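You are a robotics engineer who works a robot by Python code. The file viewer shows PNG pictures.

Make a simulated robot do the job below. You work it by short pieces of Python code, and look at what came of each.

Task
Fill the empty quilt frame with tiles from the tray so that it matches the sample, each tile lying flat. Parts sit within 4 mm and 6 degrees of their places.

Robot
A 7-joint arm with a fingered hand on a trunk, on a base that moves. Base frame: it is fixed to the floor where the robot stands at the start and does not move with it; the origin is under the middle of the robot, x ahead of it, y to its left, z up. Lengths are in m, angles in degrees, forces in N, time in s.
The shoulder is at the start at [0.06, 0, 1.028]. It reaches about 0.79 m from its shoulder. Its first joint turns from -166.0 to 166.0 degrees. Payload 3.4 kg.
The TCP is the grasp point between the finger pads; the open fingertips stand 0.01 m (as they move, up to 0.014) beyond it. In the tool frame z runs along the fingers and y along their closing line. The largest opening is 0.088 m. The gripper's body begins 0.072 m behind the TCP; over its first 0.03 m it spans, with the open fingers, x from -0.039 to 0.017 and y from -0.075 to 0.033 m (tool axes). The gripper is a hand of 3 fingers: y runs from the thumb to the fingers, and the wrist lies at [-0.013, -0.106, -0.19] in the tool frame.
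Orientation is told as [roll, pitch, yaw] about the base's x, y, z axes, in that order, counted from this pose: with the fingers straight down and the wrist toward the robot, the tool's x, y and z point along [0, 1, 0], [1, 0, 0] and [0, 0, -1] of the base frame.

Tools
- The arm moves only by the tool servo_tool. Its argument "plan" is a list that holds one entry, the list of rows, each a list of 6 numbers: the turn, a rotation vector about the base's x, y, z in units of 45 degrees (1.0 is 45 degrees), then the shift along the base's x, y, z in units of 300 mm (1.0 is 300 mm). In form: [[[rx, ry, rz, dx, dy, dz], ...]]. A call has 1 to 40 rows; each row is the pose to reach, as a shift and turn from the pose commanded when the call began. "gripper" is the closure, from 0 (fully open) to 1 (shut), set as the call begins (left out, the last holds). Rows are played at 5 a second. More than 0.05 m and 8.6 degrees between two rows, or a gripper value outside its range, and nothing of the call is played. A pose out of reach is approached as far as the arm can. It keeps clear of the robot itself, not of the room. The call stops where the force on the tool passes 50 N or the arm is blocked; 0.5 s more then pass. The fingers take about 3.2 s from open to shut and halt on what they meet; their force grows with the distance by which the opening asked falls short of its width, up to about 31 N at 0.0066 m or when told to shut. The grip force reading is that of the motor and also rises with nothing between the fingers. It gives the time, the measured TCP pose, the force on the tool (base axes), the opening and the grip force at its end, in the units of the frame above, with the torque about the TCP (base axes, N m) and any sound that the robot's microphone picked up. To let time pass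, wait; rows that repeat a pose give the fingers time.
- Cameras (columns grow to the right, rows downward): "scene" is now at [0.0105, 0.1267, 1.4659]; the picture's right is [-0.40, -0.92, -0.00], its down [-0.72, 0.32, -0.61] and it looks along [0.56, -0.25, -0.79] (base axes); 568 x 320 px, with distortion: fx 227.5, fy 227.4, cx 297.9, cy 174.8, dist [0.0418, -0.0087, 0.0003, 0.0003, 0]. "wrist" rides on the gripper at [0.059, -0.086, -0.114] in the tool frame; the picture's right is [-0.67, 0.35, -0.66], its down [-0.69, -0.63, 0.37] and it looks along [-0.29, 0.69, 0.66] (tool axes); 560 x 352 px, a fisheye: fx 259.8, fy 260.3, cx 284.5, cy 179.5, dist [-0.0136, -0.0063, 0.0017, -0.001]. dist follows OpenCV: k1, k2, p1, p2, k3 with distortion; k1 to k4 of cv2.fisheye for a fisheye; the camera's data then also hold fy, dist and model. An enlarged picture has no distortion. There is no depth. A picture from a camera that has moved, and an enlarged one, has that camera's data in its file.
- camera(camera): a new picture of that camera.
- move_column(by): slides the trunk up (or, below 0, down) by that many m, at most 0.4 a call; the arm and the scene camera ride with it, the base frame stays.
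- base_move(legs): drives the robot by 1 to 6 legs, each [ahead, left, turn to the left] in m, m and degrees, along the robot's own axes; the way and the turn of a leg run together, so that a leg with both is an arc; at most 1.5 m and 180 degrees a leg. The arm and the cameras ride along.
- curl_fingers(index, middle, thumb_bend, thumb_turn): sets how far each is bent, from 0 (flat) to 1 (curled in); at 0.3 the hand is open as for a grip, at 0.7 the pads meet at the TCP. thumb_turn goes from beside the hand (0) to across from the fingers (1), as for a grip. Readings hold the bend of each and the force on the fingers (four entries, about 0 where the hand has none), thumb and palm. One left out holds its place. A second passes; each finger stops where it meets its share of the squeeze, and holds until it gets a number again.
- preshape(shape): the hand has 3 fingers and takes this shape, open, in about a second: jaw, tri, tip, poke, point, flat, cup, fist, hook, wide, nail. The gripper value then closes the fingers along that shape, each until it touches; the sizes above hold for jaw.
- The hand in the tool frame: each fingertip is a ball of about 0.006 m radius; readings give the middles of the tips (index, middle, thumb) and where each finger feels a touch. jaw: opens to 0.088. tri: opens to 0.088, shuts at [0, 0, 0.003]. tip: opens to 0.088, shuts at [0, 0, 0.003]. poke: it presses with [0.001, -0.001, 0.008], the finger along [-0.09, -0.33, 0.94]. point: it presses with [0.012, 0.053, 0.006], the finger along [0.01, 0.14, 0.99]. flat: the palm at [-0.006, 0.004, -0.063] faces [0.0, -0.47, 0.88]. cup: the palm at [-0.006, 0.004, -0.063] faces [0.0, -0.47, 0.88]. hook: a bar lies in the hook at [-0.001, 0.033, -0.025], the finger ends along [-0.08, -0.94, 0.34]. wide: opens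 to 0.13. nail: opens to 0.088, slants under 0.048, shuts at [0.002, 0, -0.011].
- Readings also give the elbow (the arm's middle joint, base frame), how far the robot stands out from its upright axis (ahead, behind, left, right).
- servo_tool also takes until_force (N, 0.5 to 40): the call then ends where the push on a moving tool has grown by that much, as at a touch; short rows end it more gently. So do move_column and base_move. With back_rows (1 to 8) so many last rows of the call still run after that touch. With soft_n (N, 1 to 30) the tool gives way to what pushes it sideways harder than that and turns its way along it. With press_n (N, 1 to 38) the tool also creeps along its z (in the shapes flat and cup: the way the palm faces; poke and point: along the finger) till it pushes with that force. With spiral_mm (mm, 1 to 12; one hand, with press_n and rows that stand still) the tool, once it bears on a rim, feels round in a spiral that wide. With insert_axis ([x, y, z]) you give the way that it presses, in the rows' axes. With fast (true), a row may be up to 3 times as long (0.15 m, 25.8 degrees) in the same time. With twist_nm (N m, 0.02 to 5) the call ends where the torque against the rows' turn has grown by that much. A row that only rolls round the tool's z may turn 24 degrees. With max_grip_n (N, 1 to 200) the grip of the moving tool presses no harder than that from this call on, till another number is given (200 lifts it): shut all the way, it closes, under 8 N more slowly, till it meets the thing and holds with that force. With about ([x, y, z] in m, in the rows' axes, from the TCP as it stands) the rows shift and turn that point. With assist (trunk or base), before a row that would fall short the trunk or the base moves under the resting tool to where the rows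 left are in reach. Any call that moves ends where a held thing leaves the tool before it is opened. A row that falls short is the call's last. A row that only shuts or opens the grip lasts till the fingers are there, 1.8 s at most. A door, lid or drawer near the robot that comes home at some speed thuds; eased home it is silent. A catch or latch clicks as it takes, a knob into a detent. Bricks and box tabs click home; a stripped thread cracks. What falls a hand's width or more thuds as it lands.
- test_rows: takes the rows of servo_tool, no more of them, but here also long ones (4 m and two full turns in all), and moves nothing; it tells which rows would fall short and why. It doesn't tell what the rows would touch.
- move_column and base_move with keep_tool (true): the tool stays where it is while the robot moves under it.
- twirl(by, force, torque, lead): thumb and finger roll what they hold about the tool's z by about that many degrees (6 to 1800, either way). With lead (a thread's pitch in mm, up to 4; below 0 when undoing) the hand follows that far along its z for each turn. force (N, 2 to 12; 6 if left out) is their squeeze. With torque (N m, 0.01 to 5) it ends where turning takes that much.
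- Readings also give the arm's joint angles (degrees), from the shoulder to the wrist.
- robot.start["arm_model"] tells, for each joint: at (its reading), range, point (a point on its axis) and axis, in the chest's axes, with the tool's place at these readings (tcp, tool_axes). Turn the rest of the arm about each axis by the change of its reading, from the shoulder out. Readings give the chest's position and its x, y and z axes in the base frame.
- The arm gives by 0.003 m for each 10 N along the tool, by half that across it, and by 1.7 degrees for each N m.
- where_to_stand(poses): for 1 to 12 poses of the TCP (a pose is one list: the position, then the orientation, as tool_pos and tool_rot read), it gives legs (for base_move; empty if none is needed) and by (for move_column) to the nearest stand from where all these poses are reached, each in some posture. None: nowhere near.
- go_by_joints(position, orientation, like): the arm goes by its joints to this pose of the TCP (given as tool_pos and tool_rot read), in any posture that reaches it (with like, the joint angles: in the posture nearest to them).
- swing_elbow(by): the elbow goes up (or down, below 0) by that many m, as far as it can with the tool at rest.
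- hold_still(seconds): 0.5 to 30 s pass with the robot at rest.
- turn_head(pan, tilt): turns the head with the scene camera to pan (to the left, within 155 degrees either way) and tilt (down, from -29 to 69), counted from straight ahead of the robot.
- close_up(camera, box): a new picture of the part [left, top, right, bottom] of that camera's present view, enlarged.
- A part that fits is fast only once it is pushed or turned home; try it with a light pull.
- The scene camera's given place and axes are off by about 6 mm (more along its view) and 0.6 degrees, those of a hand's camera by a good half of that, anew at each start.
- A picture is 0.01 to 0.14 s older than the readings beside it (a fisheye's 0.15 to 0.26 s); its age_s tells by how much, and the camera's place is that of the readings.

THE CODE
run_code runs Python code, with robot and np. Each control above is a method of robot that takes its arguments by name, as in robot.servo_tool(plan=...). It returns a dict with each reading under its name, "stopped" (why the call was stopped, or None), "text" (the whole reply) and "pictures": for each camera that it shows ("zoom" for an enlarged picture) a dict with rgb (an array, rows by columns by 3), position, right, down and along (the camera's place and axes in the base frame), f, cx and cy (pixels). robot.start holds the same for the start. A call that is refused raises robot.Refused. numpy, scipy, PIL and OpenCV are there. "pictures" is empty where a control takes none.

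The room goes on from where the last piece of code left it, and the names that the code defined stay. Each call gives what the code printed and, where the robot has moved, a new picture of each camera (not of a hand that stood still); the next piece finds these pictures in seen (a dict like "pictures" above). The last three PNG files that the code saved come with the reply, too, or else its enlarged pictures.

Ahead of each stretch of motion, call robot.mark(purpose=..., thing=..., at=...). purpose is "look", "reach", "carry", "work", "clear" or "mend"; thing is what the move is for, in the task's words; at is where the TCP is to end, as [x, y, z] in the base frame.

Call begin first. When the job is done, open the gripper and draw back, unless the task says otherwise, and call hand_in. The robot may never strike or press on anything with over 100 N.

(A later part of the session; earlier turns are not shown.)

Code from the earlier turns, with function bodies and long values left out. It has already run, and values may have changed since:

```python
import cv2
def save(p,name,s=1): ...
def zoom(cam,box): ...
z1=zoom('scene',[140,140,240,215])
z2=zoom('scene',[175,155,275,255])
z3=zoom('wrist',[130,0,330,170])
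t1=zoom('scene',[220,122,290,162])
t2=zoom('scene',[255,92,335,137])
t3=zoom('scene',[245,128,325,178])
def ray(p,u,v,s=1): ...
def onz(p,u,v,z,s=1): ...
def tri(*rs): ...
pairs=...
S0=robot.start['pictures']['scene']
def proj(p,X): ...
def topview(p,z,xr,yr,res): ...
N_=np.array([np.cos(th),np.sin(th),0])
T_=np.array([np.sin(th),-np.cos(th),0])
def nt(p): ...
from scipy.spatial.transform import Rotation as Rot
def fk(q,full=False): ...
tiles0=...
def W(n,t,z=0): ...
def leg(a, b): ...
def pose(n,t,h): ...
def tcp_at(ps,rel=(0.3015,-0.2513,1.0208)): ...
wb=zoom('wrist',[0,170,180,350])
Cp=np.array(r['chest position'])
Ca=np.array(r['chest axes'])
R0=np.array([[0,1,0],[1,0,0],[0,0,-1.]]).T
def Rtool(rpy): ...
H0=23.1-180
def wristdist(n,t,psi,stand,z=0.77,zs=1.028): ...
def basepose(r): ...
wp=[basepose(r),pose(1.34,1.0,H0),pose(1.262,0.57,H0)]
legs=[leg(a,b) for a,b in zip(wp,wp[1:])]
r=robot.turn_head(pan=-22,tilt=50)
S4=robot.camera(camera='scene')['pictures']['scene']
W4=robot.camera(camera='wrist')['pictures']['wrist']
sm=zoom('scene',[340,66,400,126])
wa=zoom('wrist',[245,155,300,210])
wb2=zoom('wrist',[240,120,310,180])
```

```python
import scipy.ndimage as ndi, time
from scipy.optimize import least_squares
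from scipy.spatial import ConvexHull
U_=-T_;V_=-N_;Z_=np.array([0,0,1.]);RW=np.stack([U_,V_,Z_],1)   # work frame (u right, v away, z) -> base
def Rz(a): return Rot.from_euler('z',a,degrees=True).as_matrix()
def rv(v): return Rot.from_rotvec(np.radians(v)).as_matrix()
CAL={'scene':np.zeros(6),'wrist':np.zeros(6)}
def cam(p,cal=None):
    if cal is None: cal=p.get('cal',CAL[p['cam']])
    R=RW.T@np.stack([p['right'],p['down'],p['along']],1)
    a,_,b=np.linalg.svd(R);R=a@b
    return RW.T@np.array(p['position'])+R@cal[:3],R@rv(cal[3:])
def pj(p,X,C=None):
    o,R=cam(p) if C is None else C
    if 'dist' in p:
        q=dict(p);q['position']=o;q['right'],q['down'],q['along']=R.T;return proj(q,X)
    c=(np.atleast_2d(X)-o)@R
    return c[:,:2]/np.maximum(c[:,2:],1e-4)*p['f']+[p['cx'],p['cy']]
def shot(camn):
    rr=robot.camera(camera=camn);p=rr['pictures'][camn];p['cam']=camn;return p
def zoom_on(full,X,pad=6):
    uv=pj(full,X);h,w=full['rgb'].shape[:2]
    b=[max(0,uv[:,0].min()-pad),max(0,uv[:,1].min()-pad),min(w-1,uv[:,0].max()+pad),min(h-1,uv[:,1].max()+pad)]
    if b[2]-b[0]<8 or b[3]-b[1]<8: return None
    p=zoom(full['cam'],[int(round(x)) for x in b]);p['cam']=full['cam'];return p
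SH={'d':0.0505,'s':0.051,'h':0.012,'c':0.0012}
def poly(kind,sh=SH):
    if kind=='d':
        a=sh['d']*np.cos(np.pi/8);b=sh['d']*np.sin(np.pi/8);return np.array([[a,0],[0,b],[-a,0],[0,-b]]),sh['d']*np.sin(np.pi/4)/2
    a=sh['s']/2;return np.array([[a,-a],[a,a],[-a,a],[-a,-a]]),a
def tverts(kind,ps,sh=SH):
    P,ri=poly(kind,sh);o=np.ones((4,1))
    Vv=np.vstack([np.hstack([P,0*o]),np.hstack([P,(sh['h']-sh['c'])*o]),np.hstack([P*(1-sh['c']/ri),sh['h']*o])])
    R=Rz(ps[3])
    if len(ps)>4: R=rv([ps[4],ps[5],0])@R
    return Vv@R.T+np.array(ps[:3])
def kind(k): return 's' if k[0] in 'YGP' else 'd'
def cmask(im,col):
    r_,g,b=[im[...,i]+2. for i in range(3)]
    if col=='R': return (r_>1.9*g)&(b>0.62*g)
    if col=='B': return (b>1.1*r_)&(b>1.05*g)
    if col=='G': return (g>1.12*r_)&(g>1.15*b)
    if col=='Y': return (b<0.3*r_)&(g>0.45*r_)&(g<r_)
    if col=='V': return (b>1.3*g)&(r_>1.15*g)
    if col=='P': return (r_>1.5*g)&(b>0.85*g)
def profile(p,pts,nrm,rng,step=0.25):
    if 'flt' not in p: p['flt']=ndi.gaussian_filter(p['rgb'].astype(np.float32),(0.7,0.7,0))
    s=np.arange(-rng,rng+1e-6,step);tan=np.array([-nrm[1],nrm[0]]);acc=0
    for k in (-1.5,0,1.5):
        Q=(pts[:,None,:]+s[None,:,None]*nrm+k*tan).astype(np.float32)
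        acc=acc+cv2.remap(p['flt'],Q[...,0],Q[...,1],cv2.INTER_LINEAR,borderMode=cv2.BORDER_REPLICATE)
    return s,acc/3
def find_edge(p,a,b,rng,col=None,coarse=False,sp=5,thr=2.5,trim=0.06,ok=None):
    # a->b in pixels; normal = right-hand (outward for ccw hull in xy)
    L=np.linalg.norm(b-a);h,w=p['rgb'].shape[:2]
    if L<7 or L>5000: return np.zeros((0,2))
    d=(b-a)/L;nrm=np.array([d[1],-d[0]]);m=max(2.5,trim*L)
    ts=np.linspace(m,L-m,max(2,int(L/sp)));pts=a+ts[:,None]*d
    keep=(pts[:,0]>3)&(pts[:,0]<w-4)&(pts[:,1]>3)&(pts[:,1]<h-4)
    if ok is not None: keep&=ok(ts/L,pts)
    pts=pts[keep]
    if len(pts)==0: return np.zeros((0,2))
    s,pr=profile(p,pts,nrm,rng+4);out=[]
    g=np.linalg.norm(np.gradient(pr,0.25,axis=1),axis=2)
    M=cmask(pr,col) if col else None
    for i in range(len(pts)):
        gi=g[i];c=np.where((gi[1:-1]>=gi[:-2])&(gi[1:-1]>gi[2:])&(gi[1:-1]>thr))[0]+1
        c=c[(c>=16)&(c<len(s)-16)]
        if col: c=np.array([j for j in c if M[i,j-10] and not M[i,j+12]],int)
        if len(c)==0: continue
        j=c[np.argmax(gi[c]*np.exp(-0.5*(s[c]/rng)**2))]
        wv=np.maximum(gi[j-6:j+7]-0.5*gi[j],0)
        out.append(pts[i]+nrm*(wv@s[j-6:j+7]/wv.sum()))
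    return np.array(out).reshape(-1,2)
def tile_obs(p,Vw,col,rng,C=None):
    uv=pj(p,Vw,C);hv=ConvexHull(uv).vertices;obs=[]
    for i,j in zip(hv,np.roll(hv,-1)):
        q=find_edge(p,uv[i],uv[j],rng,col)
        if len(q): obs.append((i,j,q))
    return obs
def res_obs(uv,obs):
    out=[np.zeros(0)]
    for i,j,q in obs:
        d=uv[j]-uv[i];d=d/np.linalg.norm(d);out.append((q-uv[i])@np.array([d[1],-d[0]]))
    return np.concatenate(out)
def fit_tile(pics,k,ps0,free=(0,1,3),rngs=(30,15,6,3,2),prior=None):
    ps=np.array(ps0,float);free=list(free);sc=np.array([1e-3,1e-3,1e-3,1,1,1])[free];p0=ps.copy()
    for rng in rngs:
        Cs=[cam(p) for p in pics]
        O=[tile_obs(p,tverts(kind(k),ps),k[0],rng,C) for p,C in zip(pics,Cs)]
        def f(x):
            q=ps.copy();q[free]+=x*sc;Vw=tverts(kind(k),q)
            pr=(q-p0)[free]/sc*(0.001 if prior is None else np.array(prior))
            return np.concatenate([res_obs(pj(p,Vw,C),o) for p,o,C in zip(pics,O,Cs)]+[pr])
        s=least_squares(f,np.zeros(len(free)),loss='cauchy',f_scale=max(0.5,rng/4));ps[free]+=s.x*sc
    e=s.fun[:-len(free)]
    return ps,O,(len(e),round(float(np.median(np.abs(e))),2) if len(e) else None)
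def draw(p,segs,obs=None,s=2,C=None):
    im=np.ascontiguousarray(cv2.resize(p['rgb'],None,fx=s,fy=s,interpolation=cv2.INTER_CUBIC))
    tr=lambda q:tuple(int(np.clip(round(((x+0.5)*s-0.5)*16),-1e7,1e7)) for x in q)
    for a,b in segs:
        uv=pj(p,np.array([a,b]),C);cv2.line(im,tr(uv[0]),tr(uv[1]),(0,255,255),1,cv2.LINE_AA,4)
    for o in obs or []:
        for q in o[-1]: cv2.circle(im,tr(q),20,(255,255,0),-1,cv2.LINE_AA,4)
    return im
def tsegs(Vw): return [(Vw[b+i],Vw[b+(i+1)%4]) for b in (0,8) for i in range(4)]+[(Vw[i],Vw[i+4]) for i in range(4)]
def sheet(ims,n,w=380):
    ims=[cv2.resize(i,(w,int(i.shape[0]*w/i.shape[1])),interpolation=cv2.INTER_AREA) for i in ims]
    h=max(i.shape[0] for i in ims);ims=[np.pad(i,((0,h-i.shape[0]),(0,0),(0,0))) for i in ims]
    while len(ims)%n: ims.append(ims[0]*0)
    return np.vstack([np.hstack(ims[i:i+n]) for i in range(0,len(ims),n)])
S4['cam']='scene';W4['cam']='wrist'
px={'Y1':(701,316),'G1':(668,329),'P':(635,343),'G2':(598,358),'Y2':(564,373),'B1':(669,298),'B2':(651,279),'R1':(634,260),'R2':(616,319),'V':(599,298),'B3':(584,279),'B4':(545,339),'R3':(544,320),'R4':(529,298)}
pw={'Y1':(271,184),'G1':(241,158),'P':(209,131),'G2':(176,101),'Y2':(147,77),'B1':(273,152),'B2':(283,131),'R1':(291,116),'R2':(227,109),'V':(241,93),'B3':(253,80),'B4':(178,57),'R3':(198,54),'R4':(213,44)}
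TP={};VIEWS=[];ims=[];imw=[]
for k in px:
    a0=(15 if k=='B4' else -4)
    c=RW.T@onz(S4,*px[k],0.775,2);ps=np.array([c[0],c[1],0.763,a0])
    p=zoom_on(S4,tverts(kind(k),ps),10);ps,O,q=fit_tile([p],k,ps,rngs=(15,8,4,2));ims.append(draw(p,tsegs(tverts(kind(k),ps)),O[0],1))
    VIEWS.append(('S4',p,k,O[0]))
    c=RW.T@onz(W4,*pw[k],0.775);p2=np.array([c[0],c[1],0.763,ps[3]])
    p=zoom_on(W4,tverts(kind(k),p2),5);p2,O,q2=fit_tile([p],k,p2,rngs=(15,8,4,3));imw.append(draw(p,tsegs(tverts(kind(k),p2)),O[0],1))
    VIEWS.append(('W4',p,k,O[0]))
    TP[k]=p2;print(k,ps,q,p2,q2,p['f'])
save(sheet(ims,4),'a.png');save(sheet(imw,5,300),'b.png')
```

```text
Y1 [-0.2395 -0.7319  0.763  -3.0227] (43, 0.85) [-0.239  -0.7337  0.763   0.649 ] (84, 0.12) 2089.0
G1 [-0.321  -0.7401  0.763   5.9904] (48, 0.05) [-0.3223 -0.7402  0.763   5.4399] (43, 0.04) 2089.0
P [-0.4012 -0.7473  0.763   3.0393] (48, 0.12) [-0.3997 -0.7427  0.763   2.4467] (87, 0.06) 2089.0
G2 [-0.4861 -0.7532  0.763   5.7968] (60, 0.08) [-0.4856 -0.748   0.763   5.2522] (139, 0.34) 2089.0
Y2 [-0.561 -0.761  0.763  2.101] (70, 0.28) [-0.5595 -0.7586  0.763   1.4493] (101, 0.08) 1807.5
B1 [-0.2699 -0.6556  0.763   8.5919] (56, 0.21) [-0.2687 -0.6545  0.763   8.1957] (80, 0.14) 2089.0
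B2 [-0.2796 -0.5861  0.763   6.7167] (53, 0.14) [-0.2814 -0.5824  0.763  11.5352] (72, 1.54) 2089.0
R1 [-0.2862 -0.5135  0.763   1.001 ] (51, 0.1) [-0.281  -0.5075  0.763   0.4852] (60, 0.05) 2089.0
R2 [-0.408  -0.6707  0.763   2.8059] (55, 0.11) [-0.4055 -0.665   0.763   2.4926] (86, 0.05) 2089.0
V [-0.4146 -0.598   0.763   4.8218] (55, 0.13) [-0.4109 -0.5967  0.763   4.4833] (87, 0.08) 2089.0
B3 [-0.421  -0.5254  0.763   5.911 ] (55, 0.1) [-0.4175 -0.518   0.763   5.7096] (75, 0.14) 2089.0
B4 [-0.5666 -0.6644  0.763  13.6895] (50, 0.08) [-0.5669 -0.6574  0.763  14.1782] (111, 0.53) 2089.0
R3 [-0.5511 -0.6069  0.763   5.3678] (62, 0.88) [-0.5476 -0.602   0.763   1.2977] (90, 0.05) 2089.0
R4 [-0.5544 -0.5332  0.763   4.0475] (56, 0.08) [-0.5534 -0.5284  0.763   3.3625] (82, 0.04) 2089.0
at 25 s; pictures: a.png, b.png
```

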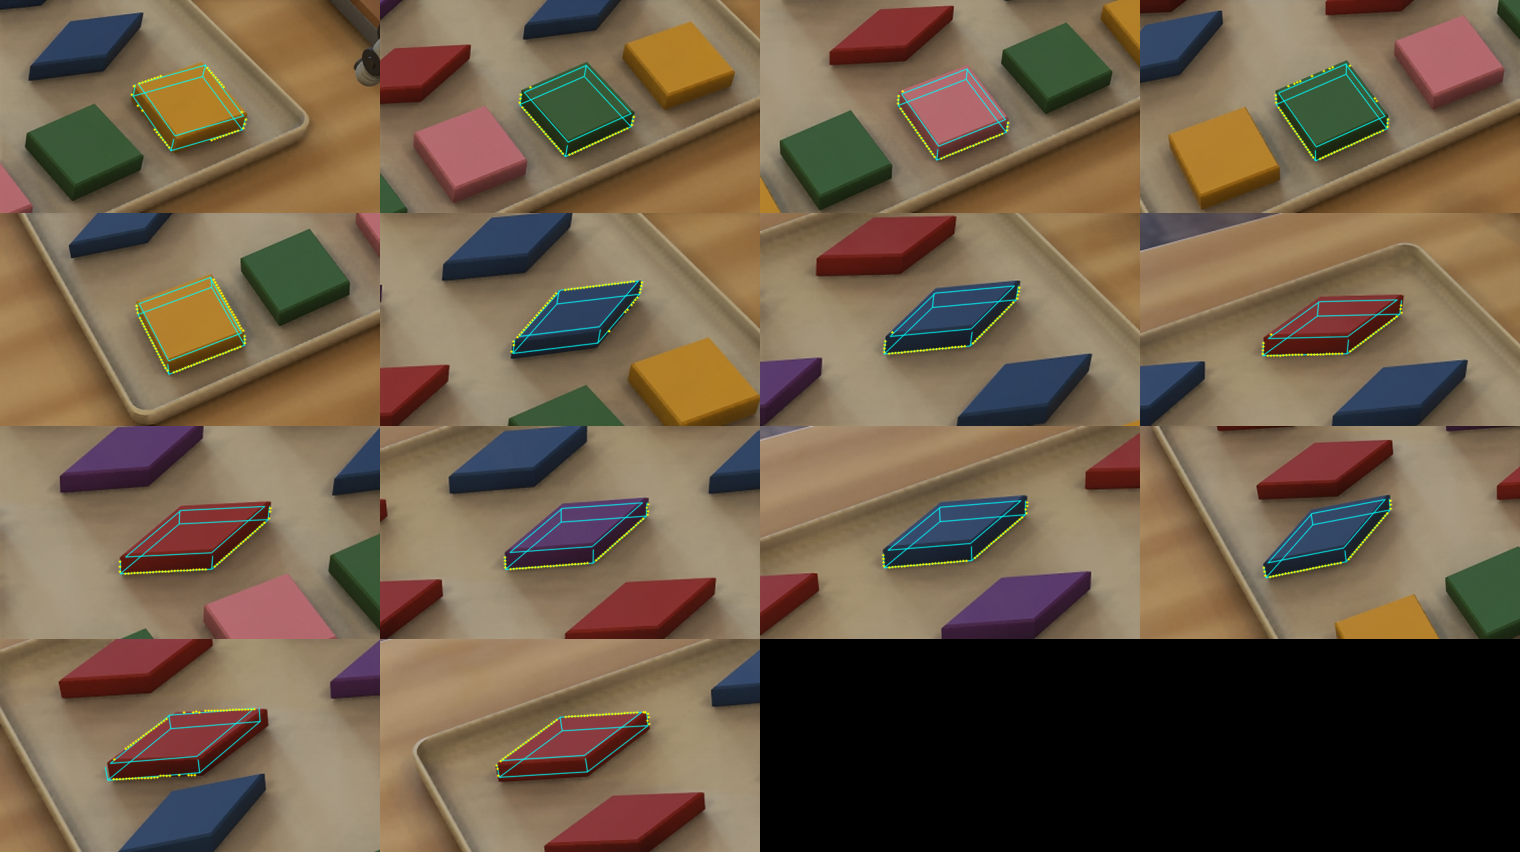

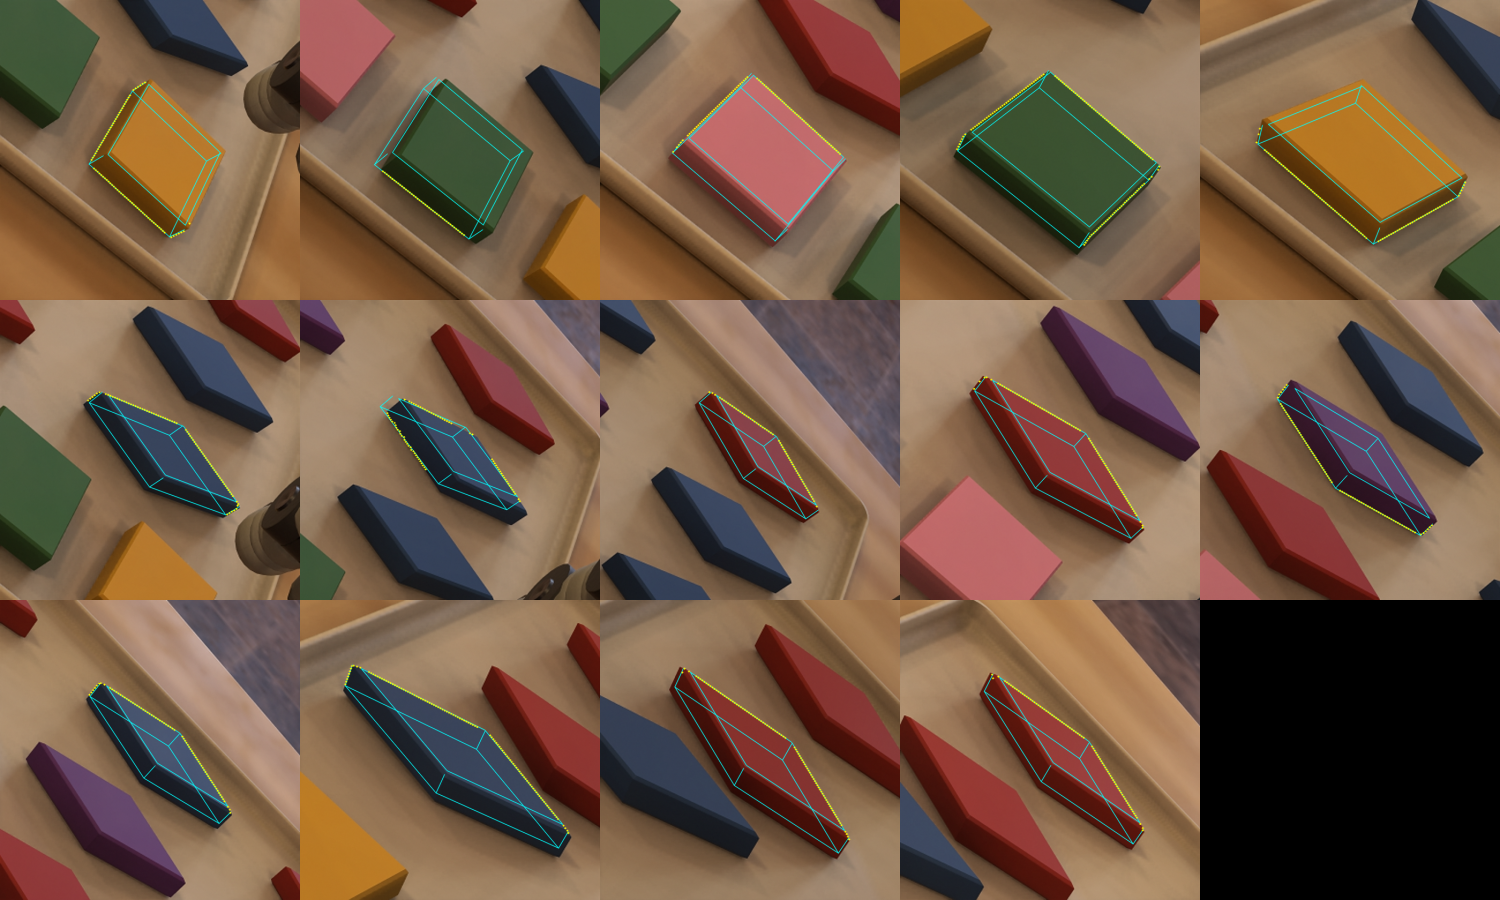

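```python
SH.update(d=0.0508,s=0.0515,h=0.0145)
for p in (t1,t2,t3,z1,z2): p['cam']='scene'
z3['cam']='wrist'
def inside(p,X,m=2):
    uv=pj(p,X);h,w=p['rgb'].shape[:2];return uv[:,0].min()>m and uv[:,1].min()>m and uv[:,0].max()<w-m and uv[:,1].max()<h-m
VV=[]
for g,p,k,o in VIEWS:
    ps,O,q=fit_tile([p],k,TP[k],rngs=(30,20,10,8));VV.append([g,p,k,O[0]])
for g,p in (('S0',t1),('S0',t2),('S0',t3),('W0',z3)):
    for k in TP:
        ps=TP[k]+[-0.006,-0.009,0,0]
        if inside(p,tverts(kind(k),ps)):
            ps,O,q=fit_tile([p],k,ps,rngs=(15,10,6,4));VV.append([g,p,k,O[0]]);print(g,k,ps,q)
def bundle_tray(VV):
    ks=list(TP);gs=sorted({v[0] for v in VV})
    x0=np.concatenate([[SH['d']*1e3,SH['s']*1e3,SH['h']*1e3,SH['c']*1e3,TP['Y1'][2]*1e3],CAL['scene']*[1e3,1e3,1e3,1,1,1],CAL['wrist']*[1e3,1e3,1e3,1,1,1]]+[TP[k][[0,1,3]]*[1e3,1e3,1] for k in ks]+[np.zeros(6*len(gs))])
    m6=np.array([1e-3]*3+[1]*3)
    def un(x):
        sh=dict(zip('dshc',x[:4]*1e-3));cal={'scene':x[5:11]*m6,'wrist':x[11:17]*m6}
        tp={k:np.array([x[17+3*i]*1e-3,x[18+3*i]*1e-3,x[4]*1e-3,x[19+3*i]]) for i,k in enumerate(ks)}
        ge=dict(zip(gs,x[17+3*len(ks):].reshape(-1,6)*m6));return sh,cal,tp,ge
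    def f(x):
        sh,cal,tp,ge=un(x);Cs={};out=[];Vs={k:tverts(kind(k),tp[k],sh) for k in ks}
        for g,p,k,o in VV:
            if g not in Cs: Cs[g]=cam(p,cal[p['cam']]+ge[g])
            out.append(res_obs(pj(p,Vs[k],Cs[g]),o))
        out+=[x[5:11]/[5,5,7,.5,.5,.5],x[11:17]/[3,3,4,.3,.3,.3],(x[17+3*len(ks):].reshape(-1,6)/[1.5,1.5,1,.1,.1,.1]).ravel()]
        return np.concatenate(out)
    s=least_squares(f,x0,loss='soft_l1',f_scale=1.0,x_scale='jac');return un(s.x),s
t0=time.time()
for it in range(2):
    (sh,cal,tp,ge),s=bundle_tray(VV);SH.update(sh);CAL.update(cal);TP.update(tp)
    print(sh,cal,ge,np.median(np.abs(s.fun)),time.time()-t0)
    for v in VV: v[3]=tile_obs(v[1],tverts(kind(v[2]),TP[v[2]]),v[2][0],3,cam(v[1],CAL[v[1]['cam']]+ge[v[0]]))
for k in TP: print(k,TP[k])
save(sheet([draw(p,tsegs(tverts(kind(k),TP[k])),o,1,cam(p,CAL[p['cam']]+ge[g])) for g,p,k,o in VV if g=='W4' and k in('Y1','G2','B1','R4')],2,560),'a.png')
```

```text
S0 Y1 [-0.2469 -0.7389  0.763   0.9232] (66, 0.15)
S0 G1 [-0.3268 -0.7455  0.763   6.0299] (66, 0.14)
S0 B1 [-0.2785 -0.664   0.763   9.0234] (68, 0.43)
S0 B2 [-0.285  -0.5914  0.763   6.9794] (72, 0.41)
S0 R2 [-0.4131 -0.6756  0.763   3.0594] (63, 0.5)
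S0 P [-0.4068 -0.7528  0.763   2.9563] (55, 0.22)
S0 G2 [-0.4916 -0.7582  0.763   5.8092] (54, 0.29)
S0 Y2 [-0.5666 -0.7663  0.763   1.8054] (51, 0.4)
S0 R2 [-0.4132 -0.6754  0.763   3.0499] (57, 0.48)
S0 B4 [-0.5721 -0.6692  0.763  13.8975] (48, 0.34)
S0 R3 [-0.5547 -0.6143  0.763   1.929 ] (53, 0.51)
S0 R4 [-0.5612 -0.5416  0.763   3.9879] (53, 0.49)
S0 B1 [-0.2786 -0.664   0.763   9.0954] (53, 0.38)
S0 B2 [-0.2849 -0.5913  0.763   7.0486] (56, 0.33)
S0 R1 [-0.2913 -0.5185  0.763   0.9378] (59, 0.38)
S0 V [-0.4197 -0.6029  0.763   4.9904] (49, 0.43)
S0 B3 [-0.4261 -0.5302  0.763   5.9782] (52, 0.34)
W0 Y1 [-0.2488 -0.7389  0.763   0.2865] (35, 0.57)
W0 G1 [-0.329  -0.7458  0.763   5.6503] (29, 0.47)
W0 P [-0.4093 -0.7519  0.763   2.53  ] (28, 0.52)
W0 G2 [-0.4951 -0.7577  0.763   4.2141] (26, 0.4)
W0 Y2 [-0.5698 -0.7648  0.763   1.5148] (24, 0.4)
W0 B1 [-0.2796 -0.664   0.763   8.4069] (44, 0.53)
W0 B2 [-0.2854 -0.5909  0.763   6.4084] (45, 0.48)
W0 R1 [-0.2913 -0.5176  0.763   0.5108] (50, 0.51)
W0 R2 [-0.4152 -0.6749  0.763   2.3487] (35, 0.46)
W0 V [-0.4209 -0.6016  0.763   4.4164] (36, 0.45)
W0 B3 [-0.4268 -0.5284  0.763   5.6016] (38, 0.33)
W0 B4 [-0.5746 -0.6676  0.763  13.4409] (25, 0.23)
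W0 R3 [-0.5563 -0.6125  0.763   1.4405] (30, 0.41)
W0 R4 [-0.5623 -0.5391  0.763   3.5861] (30, 0.35)
{'d': np.float64(0.05090920486541078), 's': np.float64(0.05099465473669381), 'h': np.float64(0.015521527653556416), 'c': np.float64(0.0016444254709938966)} {'scene': array([-0.0013,  0.0004, -0.0003, -0.0348,  0.0143,  0.1611]), 'wrist': array([-0.0013, -0.0012, -0.0005,  0.1787, -0.1121, -0.1793])} {'S0': array([-0.0006,  0.0012, -0.0005,  0.0189,  0.0715, -0.0289]), 'S4': array([ 0.0004, -0.0011,  0.0005, -0.0203, -0.0705,  0.0361]), 'W0': array([ 0.0009, -0.0001,  0.0005, -0.0356, -0.0708, -0.0094]), 'W4': array([-0.0015, -0.0002, -0.0006,  0.0586,  0.0519, -0.0078])} 0.17293081954121003 6.397022008895874
{'d': np.float64(0.050923308755710786), 's': np.float64(0.0510832361311054), 'h': np.float64(0.015570921203996639), 'c': np.float64(0.0017626221859318373)} {'scene': array([-0.0009,  0.0002, -0.0004, -0.0413, -0.0123,  0.1871]), 'wrist': array([-0.0014, -0.0011, -0.0005,  0.1837, -0.0957, -0.1502])} {'S0': array([-0.0006,  0.001 , -0.0006,  0.0072,  0.0755, -0.0291]), 'S4': array([ 0.0005, -0.001 ,  0.0006, -0.0089, -0.0765,  0.0374]), 'W0': array([ 0.001 , -0.    ,  0.0005, -0.0323, -0.0869, -0.0089]), 'W4': array([-0.0017, -0.0002, -0.0006,  0.0549,  0.0667, -0.0061])} 0.16459600767905758 11.68018913269043
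Y1 [-0.2446 -0.7352  0.7651  0.7832]
G1 [-0.3242 -0.7418  0.7651  5.8296]
P [-0.4038 -0.7484  0.7651  2.8043]
G2 [-0.4884 -0.754   0.7651  5.4919]
Y2 [-0.5632 -0.7616  0.7651  1.754 ]
B1 [-0.276  -0.6609  0.7651  8.8563]
B2 [-0.2822 -0.5884  0.7651  6.8585]
R1 [-0.2885 -0.5158  0.7651  0.9379]
R2 [-0.4102 -0.6719  0.7651  2.8233]
V [-0.4163 -0.5994  0.7651  4.8254]
B3 [-0.4225 -0.5268  0.7651  5.7966]
B4 [-0.5683 -0.6649  0.7651 13.7407]
R3 [-0.5506 -0.6103  0.7651  1.8309]
R4 [-0.5568 -0.5378  0.7651  3.8392]
at 25 s; pictures: a.png
```

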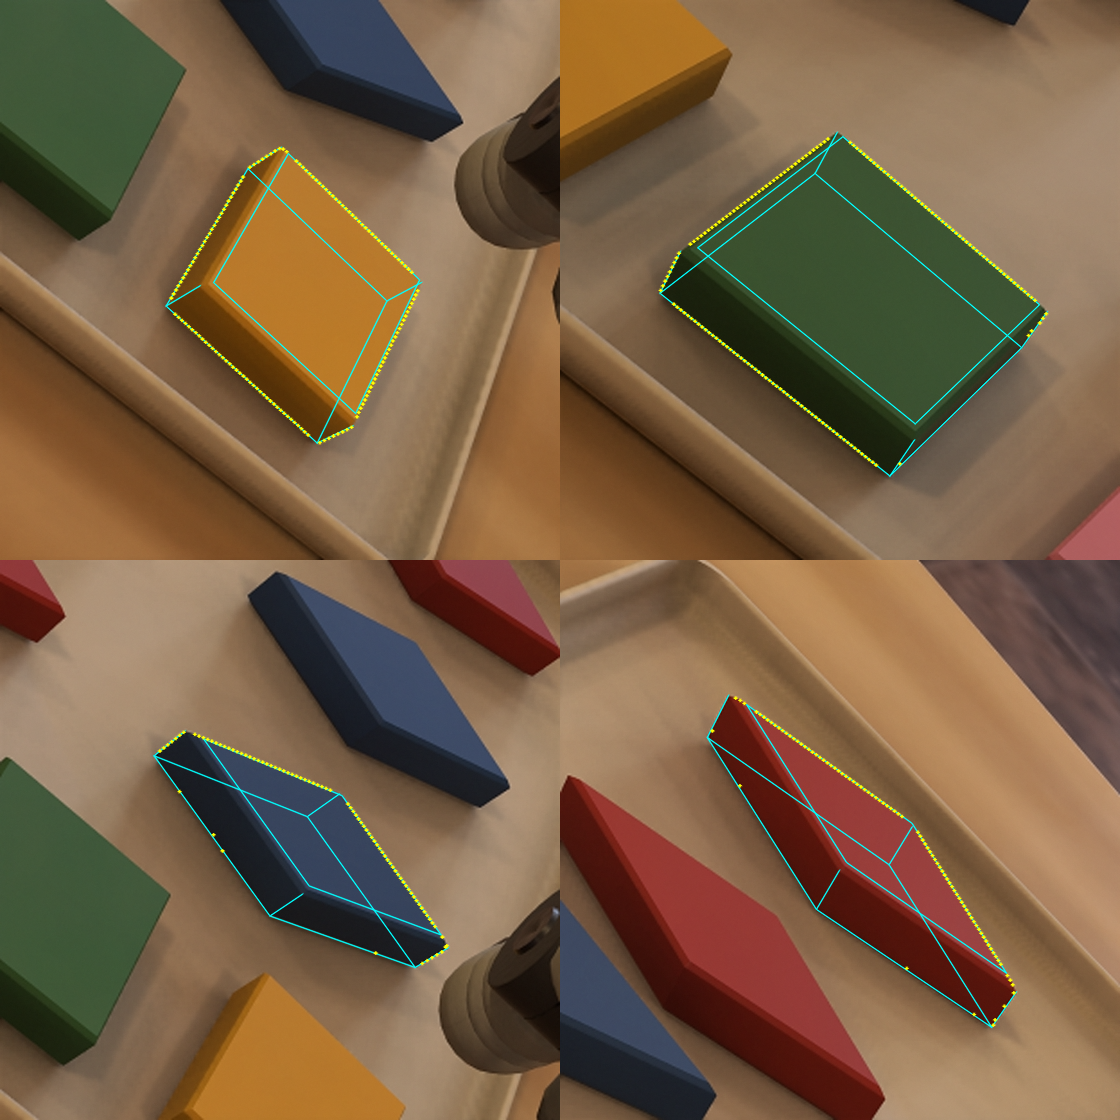

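```python
SH['e']=0.0018;SH['c']=0.001;SH['h']=0.015
def tverts(kind,ps,sh=SH):
    P,ri=poly(kind,sh);o=np.ones((4,1))
    Vv=np.vstack([np.hstack([P,0*o]),np.hstack([P,(sh['h']-sh.get('e',SH['e']))*o]),np.hstack([P*(1-sh['c']/ri),sh['h']*o])])
    R=Rz(ps[3])
    if len(ps)>4: R=rv([ps[4],ps[5],0])@R
    return Vv@R.T+np.array(ps[:3])
def cmask(im,col):
    r_,g,b=[im[...,i]+2. for i in range(3)]
    if col=='R': return (r_>1.9*g)&((b>0.7*g)|(r_>2.7*g))
    if col=='B': return (b>1.03*r_)&(b>1.03*g)
    if col=='G': return (g>1.05*r_)&(g>1.15*b)
    if col=='Y': return (b<0.3*r_)&(g>0.45*r_)&(g<r_)
    if col=='V': return (b>1.3*g)&(r_>1.15*g)
    if col=='P': return (r_>1.5*g)&(b>0.8*g)
from scipy.sparse import lil_matrix
def bundle_tray(VV,gsig=None):
    ks=list(TP);gs=sorted({v[0] for v in VV});m6=np.array([1e-3]*3+[1]*3)
    x0=np.concatenate([[SH[c]*1e3 for c in 'dshce'],[TP['Y1'][2]*1e3],CAL['scene']/m6,CAL['wrist']/m6]+[TP[k][[0,1,3]]*[1e3,1e3,1] for k in ks]+[np.zeros(6*len(gs))])
    sig=np.array([(gsig or {}).get(g,[.7,.7,.7,.1,.1,.1]) for g in gs])
    def un(x):
        sh=dict(zip('dshce',x[:5]*1e-3));cal={'scene':x[6:12]*m6,'wrist':x[12:18]*m6}
        tp={k:np.array([x[18+3*i]*1e-3,x[19+3*i]*1e-3,x[5]*1e-3,x[20+3*i]]) for i,k in enumerate(ks)}
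        ge=dict(zip(gs,x[18+3*len(ks):].reshape(-1,6)*m6));return sh,cal,tp,ge
    def f(x):
        sh,cal,tp,ge=un(x);Cs={};out=[];Vs={k:tverts(kind(k),tp[k],sh) for k in ks}
        for g,p,k,o in VV:
            if g not in Cs: Cs[g]=cam(p,cal[p['cam']]+ge[g])
            e=res_obs(pj(p,Vs[k],Cs[g]),o);out.append(np.sign(e)*np.sqrt(np.log1p(e*e)))
        out+=[x[6:12]/[5,5,7,.5,.5,.5],x[12:18]/[3,3,4,.3,.3,.3],(x[18+3*len(ks):].reshape(-1,6)/sig).ravel(),[(x[3]-1)/0.5,(x[4]-1.8)/0.5]]
        return np.concatenate(out)
    s=least_squares(f,x0,x_scale='jac',max_nfev=25);return un(s.x),s
GS={'S0':[5,5,5,.3,.3,.3],'W0':[5,5,5,.3,.3,.3]}
for it in range(2):
    for v in VV: v[3]=tile_obs(v[1],tverts(kind(v[2]),TP[v[2]]),v[2][0],3,cam(v[1],CAL[v[1]['cam']]+ge[v[0]]))
    (sh,cal,tp,ge),s=bundle_tray(VV,GS);SH.update(sh);CAL.update(cal);TP.update(tp)
print(sh,cal,ge,np.median(np.abs(s.fun)),TP['R4'],sep='\n')
# frame model
FS={'a':0.0892,'b':0.1092,'hr':0.008,'ht':0.008,'tip':0.0527,'tb':0.0888}
def fverts(fp,fs=FS):
    a,b,hr,ht,tip,tb=[fs[c] for c in ('a','b','hr','ht','tip','tb')];w=tb-tip
    L=np.array([[b,-b,hr],[b,b,hr],[a,-a,hr],[a,-w-.003,hr],[a,w+.003,hr],[a,a,hr],[a,-a,0],[a,-w-.003,0],[a,w+.003,0],[a,a,0],
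       [tb,-w,ht],[tip,0,ht],[tb,w,ht],[tb,-w,0],[tip,0,0],[tb,w,0]])
    X=np.vstack([L@Rz(90*i).T for i in range(4)]);R=Rz(fp[3])
    if len(fp)>4: R=rv([fp[4],fp[5],0])@R
    return X@R.T+np.array(fp[:3])
FE=[(0,1),(2,3),(4,5),(6,7),(8,9),(10,11),(11,12),(10,12),(13,14),(14,15)]
def in_solid(X,fp,tiles=()):
    L=(X-np.array(fp[:3]))@Rz(fp[3]);m=np.maximum(abs(L[...,0]),abs(L[...,1]));mn=np.minimum(abs(L[...,0]),abs(L[...,1]))
    s=((m>FS['a'])&(m<FS['b'])&(L[...,2]<FS['hr']))|((m-mn>FS['tip'])&(m<=FS['a'])&(L[...,2]<FS['ht']))
    for k,ps in tiles:
        L=(X-np.array(ps[:3]))@Rz(ps[3]);P,ri=poly(kind(k));zz=(L[...,2]>-0.001)&(L[...,2]<SH['h']+0.0005)
        if kind(k)=='d': s|=zz&(abs(L[...,0])/P[0,0]+abs(L[...,1])/P[1,1]<1.03)
        else: s|=zz&(np.maximum(abs(L[...,0]),abs(L[...,1]))<ri*1.02)
    return s
def vis(X,o,fp,tiles=()):
    d=o-X;d/=np.linalg.norm(d,axis=1)[:,None];S=np.concatenate([np.arange(0.0012,0.02,0.001),np.arange(0.02,0.12,0.002)])
    return ~in_solid(X[:,None]+S[None,:,None]*d[:,None],fp,tiles).any(1)
def frame_obs(p,fp,rng,C=None,tiles=(),edges=FE,okpx=None):
    C=C or cam(p);X=fverts(fp);uv=pj(p,X,C);dep=(X-C[0])@C[1][:,2];obs=[]
    for q in range(4):
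        for i,j in edges:
            i+=16*q;j+=16*q
            if min(dep[i],dep[j])<0.02: continue
            def ok(t,pts):
                t=t/dep[j]/((1-t)/dep[i]+t/dep[j]);v=vis(X[i]+t[:,None]*(X[j]-X[i]),C[0],fp,tiles)
                return v&okpx(pts) if okpx else v
            e=find_edge(p,uv[i],uv[j],rng,ok=ok)
            if len(e): obs.append((i,j,e))
    return obs
def fsegs(fp): X=fverts(fp);return [(X[i+16*q],X[j+16*q]) for q in range(4) for i,j in FE]
def wray(p,u,v,s=1,C=None):
    o,R=C or cam(p);q=dict(p);q['position']=o;q['right'],q['down'],q['along']=R.T;return ray(q,u,v,s)
def wonz(p,u,v,z,s=1,C=None):
    o,d=wray(p,u,v,s,C);return o+d*(z-o[2])/d[2]
print('rim',[tri(wray(*a,2,cam(a[0],CAL['scene']+ge['S0'])),wray(*b,2,cam(b[0],CAL['wrist']+ge['W0']))) for k,(a,b) in pairs.items() if 'frame' in k])
```

```text
{'d': np.float64(0.050907090891841866), 's': np.float64(0.0510308620338355), 'h': np.float64(0.01543407991034906), 'c': np.float64(0.0014648973523226133), 'e': np.float64(0.002032856262642391)}
{'scene': array([ 0.0007, -0.0001,  0.0007,  0.1061, -0.0698,  0.2457]), 'wrist': array([-0.0015, -0.0014, -0.0016,  0.2363,  0.0494, -0.1121])}
{'S0': array([-0.0017,  0.0011, -0.0033, -0.1008,  0.0562, -0.0766]), 'S4': array([ 0.    , -0.    ,  0.0001,  0.0154, -0.009 ,  0.0183]), 'W0': array([ 0.0015, -0.0012, -0.0001, -0.0662, -0.2132, -0.0228]), 'W4': array([-0.0001, -0.0001, -0.    ,  0.0336,  0.0292, -0.0099])}
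0.16080567459918485
[-0.5552 -0.5378  0.7678  3.6964]
rim [(array([-0.094 , -0.6152,  0.787 ]), [0.0004, 0.0004]), (array([-0.0947, -0.832 ,  0.7869]), [0.0001, 0.0001]), (array([-0.0949, -0.617 ,  0.7701]), [0.0028, 0.0028])]
at 25 s; pictures: none, as the robot has not moved
```

```python
z1['cal']=CAL['scene']+ge['S0'];z3['cal']=CAL['wrist']+ge['W0'];z2['cal']=z1['cal']
cs=np.array([wonz(z1,*uv,0.787,2) for uv in [(608,89),(253,301),(456,539),(823,287)]]);print(cs)
FP=np.array([*cs.mean(0)[:2],0.779,0.0])
for rng in (5,3,2,1.5):
    O=[frame_obs(p,FP,rng) for p in (z1,)]
    keys=list(FS)
    def un(x):
        fs=dict(zip(keys,x[3:]*1e-3));return np.array([x[0]*1e-3,x[1]*1e-3,0.787-fs['hr'],x[2]]),fs
    def f(x):
        fp,fs=un(x);return np.concatenate([res_obs(pj(p,fverts(fp,fs)),o) for p,o in zip((z1,),O)])
    s=least_squares(f,np.array([FP[0]*1e3,FP[1]*1e3,FP[3]]+[FS[c]*1e3 for c in keys]),loss='cauchy',f_scale=rng/4)
    FP,fs=un(s.x);FS.update(fs);print(FP,{c:round(FS[c]*1e3,2) for c in FS},len(s.fun),np.median(abs(s.fun)))
save(draw(z1,fsegs(FP),O[0],3)[:,250:1400],'a.png')
```

```text
[[-0.0752 -0.8121  0.787 ]
 [ 0.1024 -0.8133  0.787 ]
 [ 0.1032 -0.6359  0.787 ]
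 [-0.0743 -0.6349  0.787 ]]
[ 0.0138 -0.7245  0.7793 -0.0454] {'a': np.float64(89.08), 'b': np.float64(108.27), 'hr': np.float64(7.65), 'ht': np.float64(7.8), 'tip': np.float64(52.54), 'tb': np.float64(88.69)} 468 0.09647050878546856
[ 0.0139 -0.7245  0.7792 -0.0546] {'a': np.float64(89.04), 'b': np.float64(108.26), 'hr': np.float64(7.8), 'ht': np.float64(7.96), 'tip': np.float64(52.51), 'tb': np.float64(88.68)} 467 0.081112479855908
[ 0.0139 -0.7245  0.7793 -0.0566] {'a': np.float64(89.02), 'b': np.float64(108.25), 'hr': np.float64(7.75), 'ht': np.float64(7.91), 'tip': np.float64(52.52), 'tb': np.float64(88.68)} 468 0.07633664369268552
[ 0.0139 -0.7245  0.7793 -0.0581] {'a': np.float64(89.02), 'b': np.float64(108.25), 'hr': np.float64(7.71), 'ht': np.float64(7.87), 'tip': np.float64(52.52), 'tb': np.float64(88.68)} 466 0.07616979038274092
at 25 s; pictures: a.png
```

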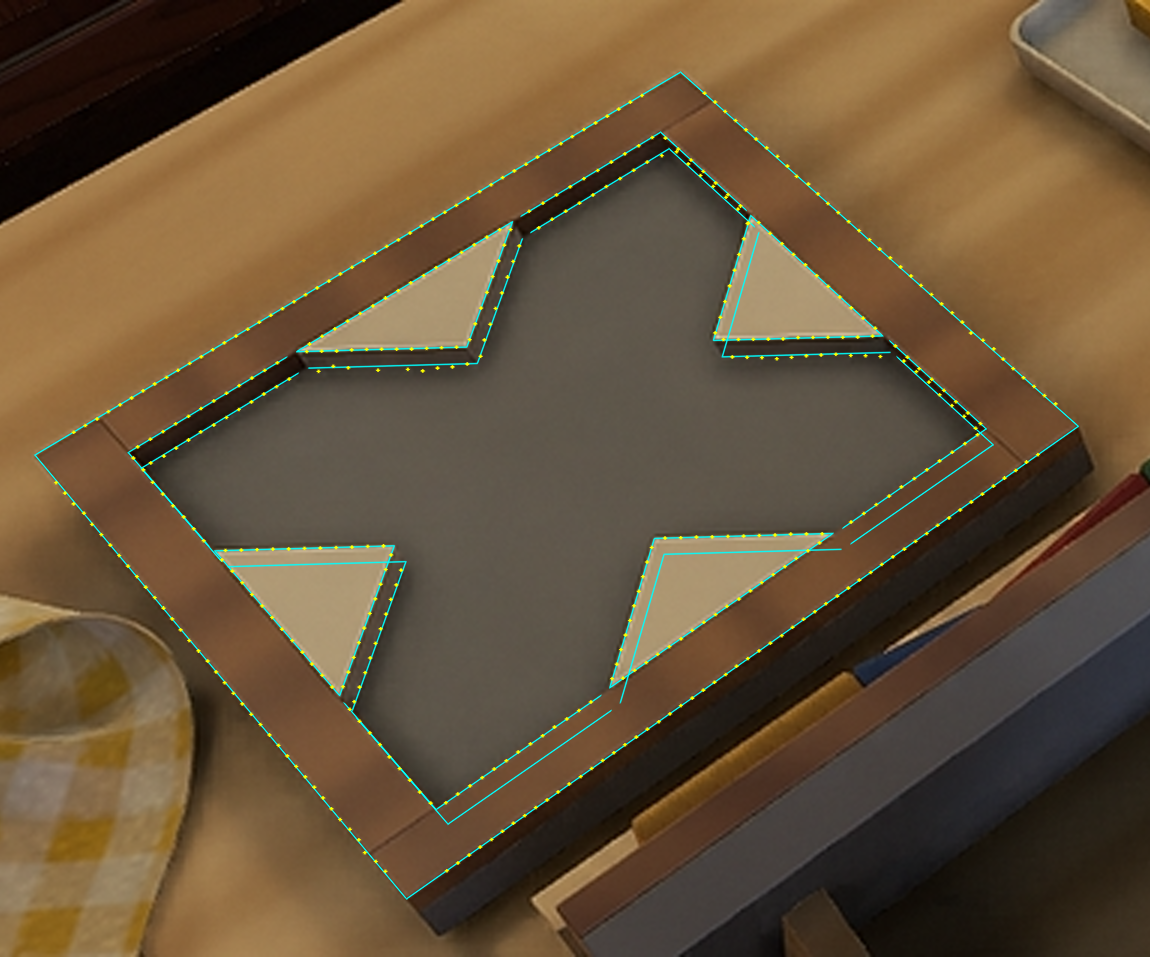

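```python
im=cv2.resize(W4['rgb'][130:352,0:260],None,fx=4,fy=4,interpolation=cv2.INTER_CUBIC)
im=np.ascontiguousarray(np.clip(im*1.6,0,255).astype(np.uint8))
for n,z,c in [(0.961,0.765,(0,255,255)),(0.961,0.12,(255,255,0)),(0.961,0.4,(255,0,255)),(1.033,0.15,(0,255,0))]:
    uv=pj(W4,np.array([[u,-n,z] for u in np.linspace(-1.02,-0.1,40)]))
    for q in uv: cv2.circle(im,(int((q[0]+.5)*4),int((q[1]-130+.5)*4)),2,c,-1)
save(im,'a.png')
def dist_poly(pt,P):
    d=[]
    for a,b in zip(P,np.roll(P,-1,0)):
        t=np.clip((pt-a)@(b-a)/((b-a)@(b-a)),0,1);d.append(np.linalg.norm(pt-a-t*(b-a)))
    return min(d)
def Rw(psi,tilt=(0,0)):  # tool axes in the work frame; psi = yaw from straight ahead; tilt about tool x,y
    return Rz(90+psi)@R0@rv([tilt[0],tilt[1],0])
for k in TP:
    if kind(k)=='d' and k!='V':
        for s,t in ((22.5,0.0045),(-22.5,-0.0025)):
            R=Rw(TP[k][3]+s);tips=[TP[k][:3]+R@[x+t,y,0] for x,y in ((0.005,0.029),(-0.009,0.029),(0,-0.029))]
            print(k,s,min((round(dist_poly(p[:2],tverts(kind(j),TP[j])[:4,:2])*1e3-6,1),j) for p in tips for j in TP if j!=k))
```

```text
B1 22.5 (np.float64(16.0), 'Y1')
B1 -22.5 (np.float64(16.7), 'Y1')
B2 22.5 (np.float64(20.0), 'R1')
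B2 -22.5 (np.float64(20.1), 'B1')
R1 22.5 (np.float64(19.1), 'B2')
R1 -22.5 (np.float64(22.1), 'B2')
R2 22.5 (np.float64(16.7), 'P')
R2 -22.5 (np.float64(17.5), 'P')
B3 22.5 (np.float64(20.1), 'V')
B3 -22.5 (np.float64(20.8), 'V')
B4 22.5 (np.float64(13.6), 'R3')
B4 -22.5 (np.float64(2.5), 'R3')
R3 22.5 (np.float64(5.8), 'B4')
R3 -22.5 (np.float64(3.7), 'B4')
R4 22.5 (np.float64(19.3), 'R3')
R4 -22.5 (np.float64(21.8), 'R3')
at 25 s; pictures: a.png
```

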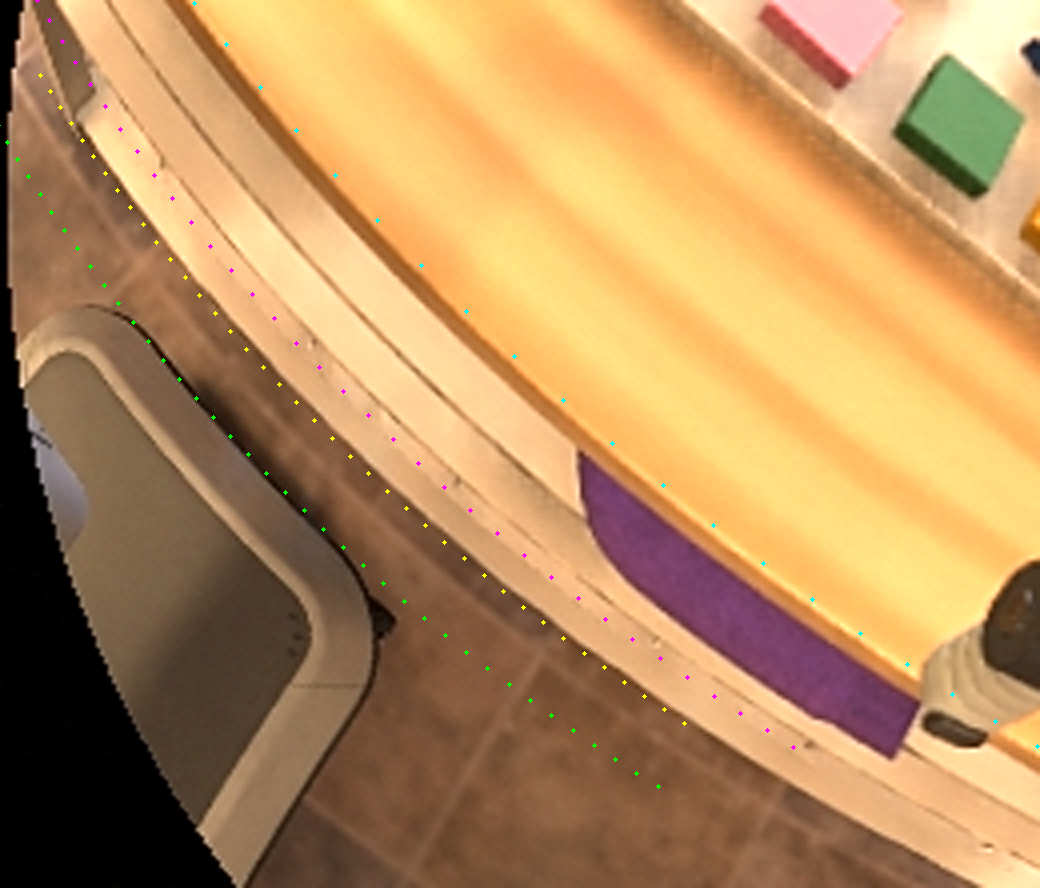

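```python
wp=[basepose(r),pose(1.232,0.39,H0)]
legs=[leg(a,b) for a,b in zip(wp,wp[1:])];print(legs)
robot.mark(purpose='reach',thing='tiles in the tray',at=tcp_at(wp[-1]))
r=robot.base_move(legs=legs);print(r['text'])
print(nt(np.array(r['chest position'])),basepose(r)[2]-H0)
S5=shot('scene');W5=shot('wrist')
save(S5,'a.png',2)
```

```text
[[0.051174408175377016, -0.1950288544085677, 1.5145671194457577]]
time: 26.4
tool_pos: [0.9099, 0.2354, 1.0203]
tool_rot: [0.1, -0.1, -157.0]
ft_force: [0.2, 0.3, -0.4]
ft_torque: [-0.02, 0.02, -0.01]
gripper_width: 0.0875
grasp_force: 0.2
shape: jaw
bend: [0.3, 0.3, 0.3, 0.97]
finger forces: [0.0, 0.0, 0.0, 0.0, 0.0, 0.1]
fingertips: [[0.005, 0.0488, 0.0022], [-0.0093, 0.0496, 0.0038], [0.0003, -0.0497, 0.0007]]
joint angles: [14.3, -12.3, -43.8, 119.6, 29.0, 52.5, -73.5]
elbow: [1.2554, 0.1261, 1.2876]
trunk travel left (down, up): [-0.501, 0.089]
robot x, y, heading: [1.2864, 0.121, -156.9]
stands out: [0.365, 0.27, 0.279, 0.313]
chest position: [1.2872, 0.1217, 1.0275]
chest axes: [[-0.9204, -0.3909, 0.0007], [0.3909, -0.9204, 0.0], [0.0006, 0.0003, 1.0]]
head pan, tilt: [-22.0, 50.1]
[1.2317 0.3931 1.0275] -0.08874581698580641
at 26 s; pictures: scene, wrist, a.png
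```

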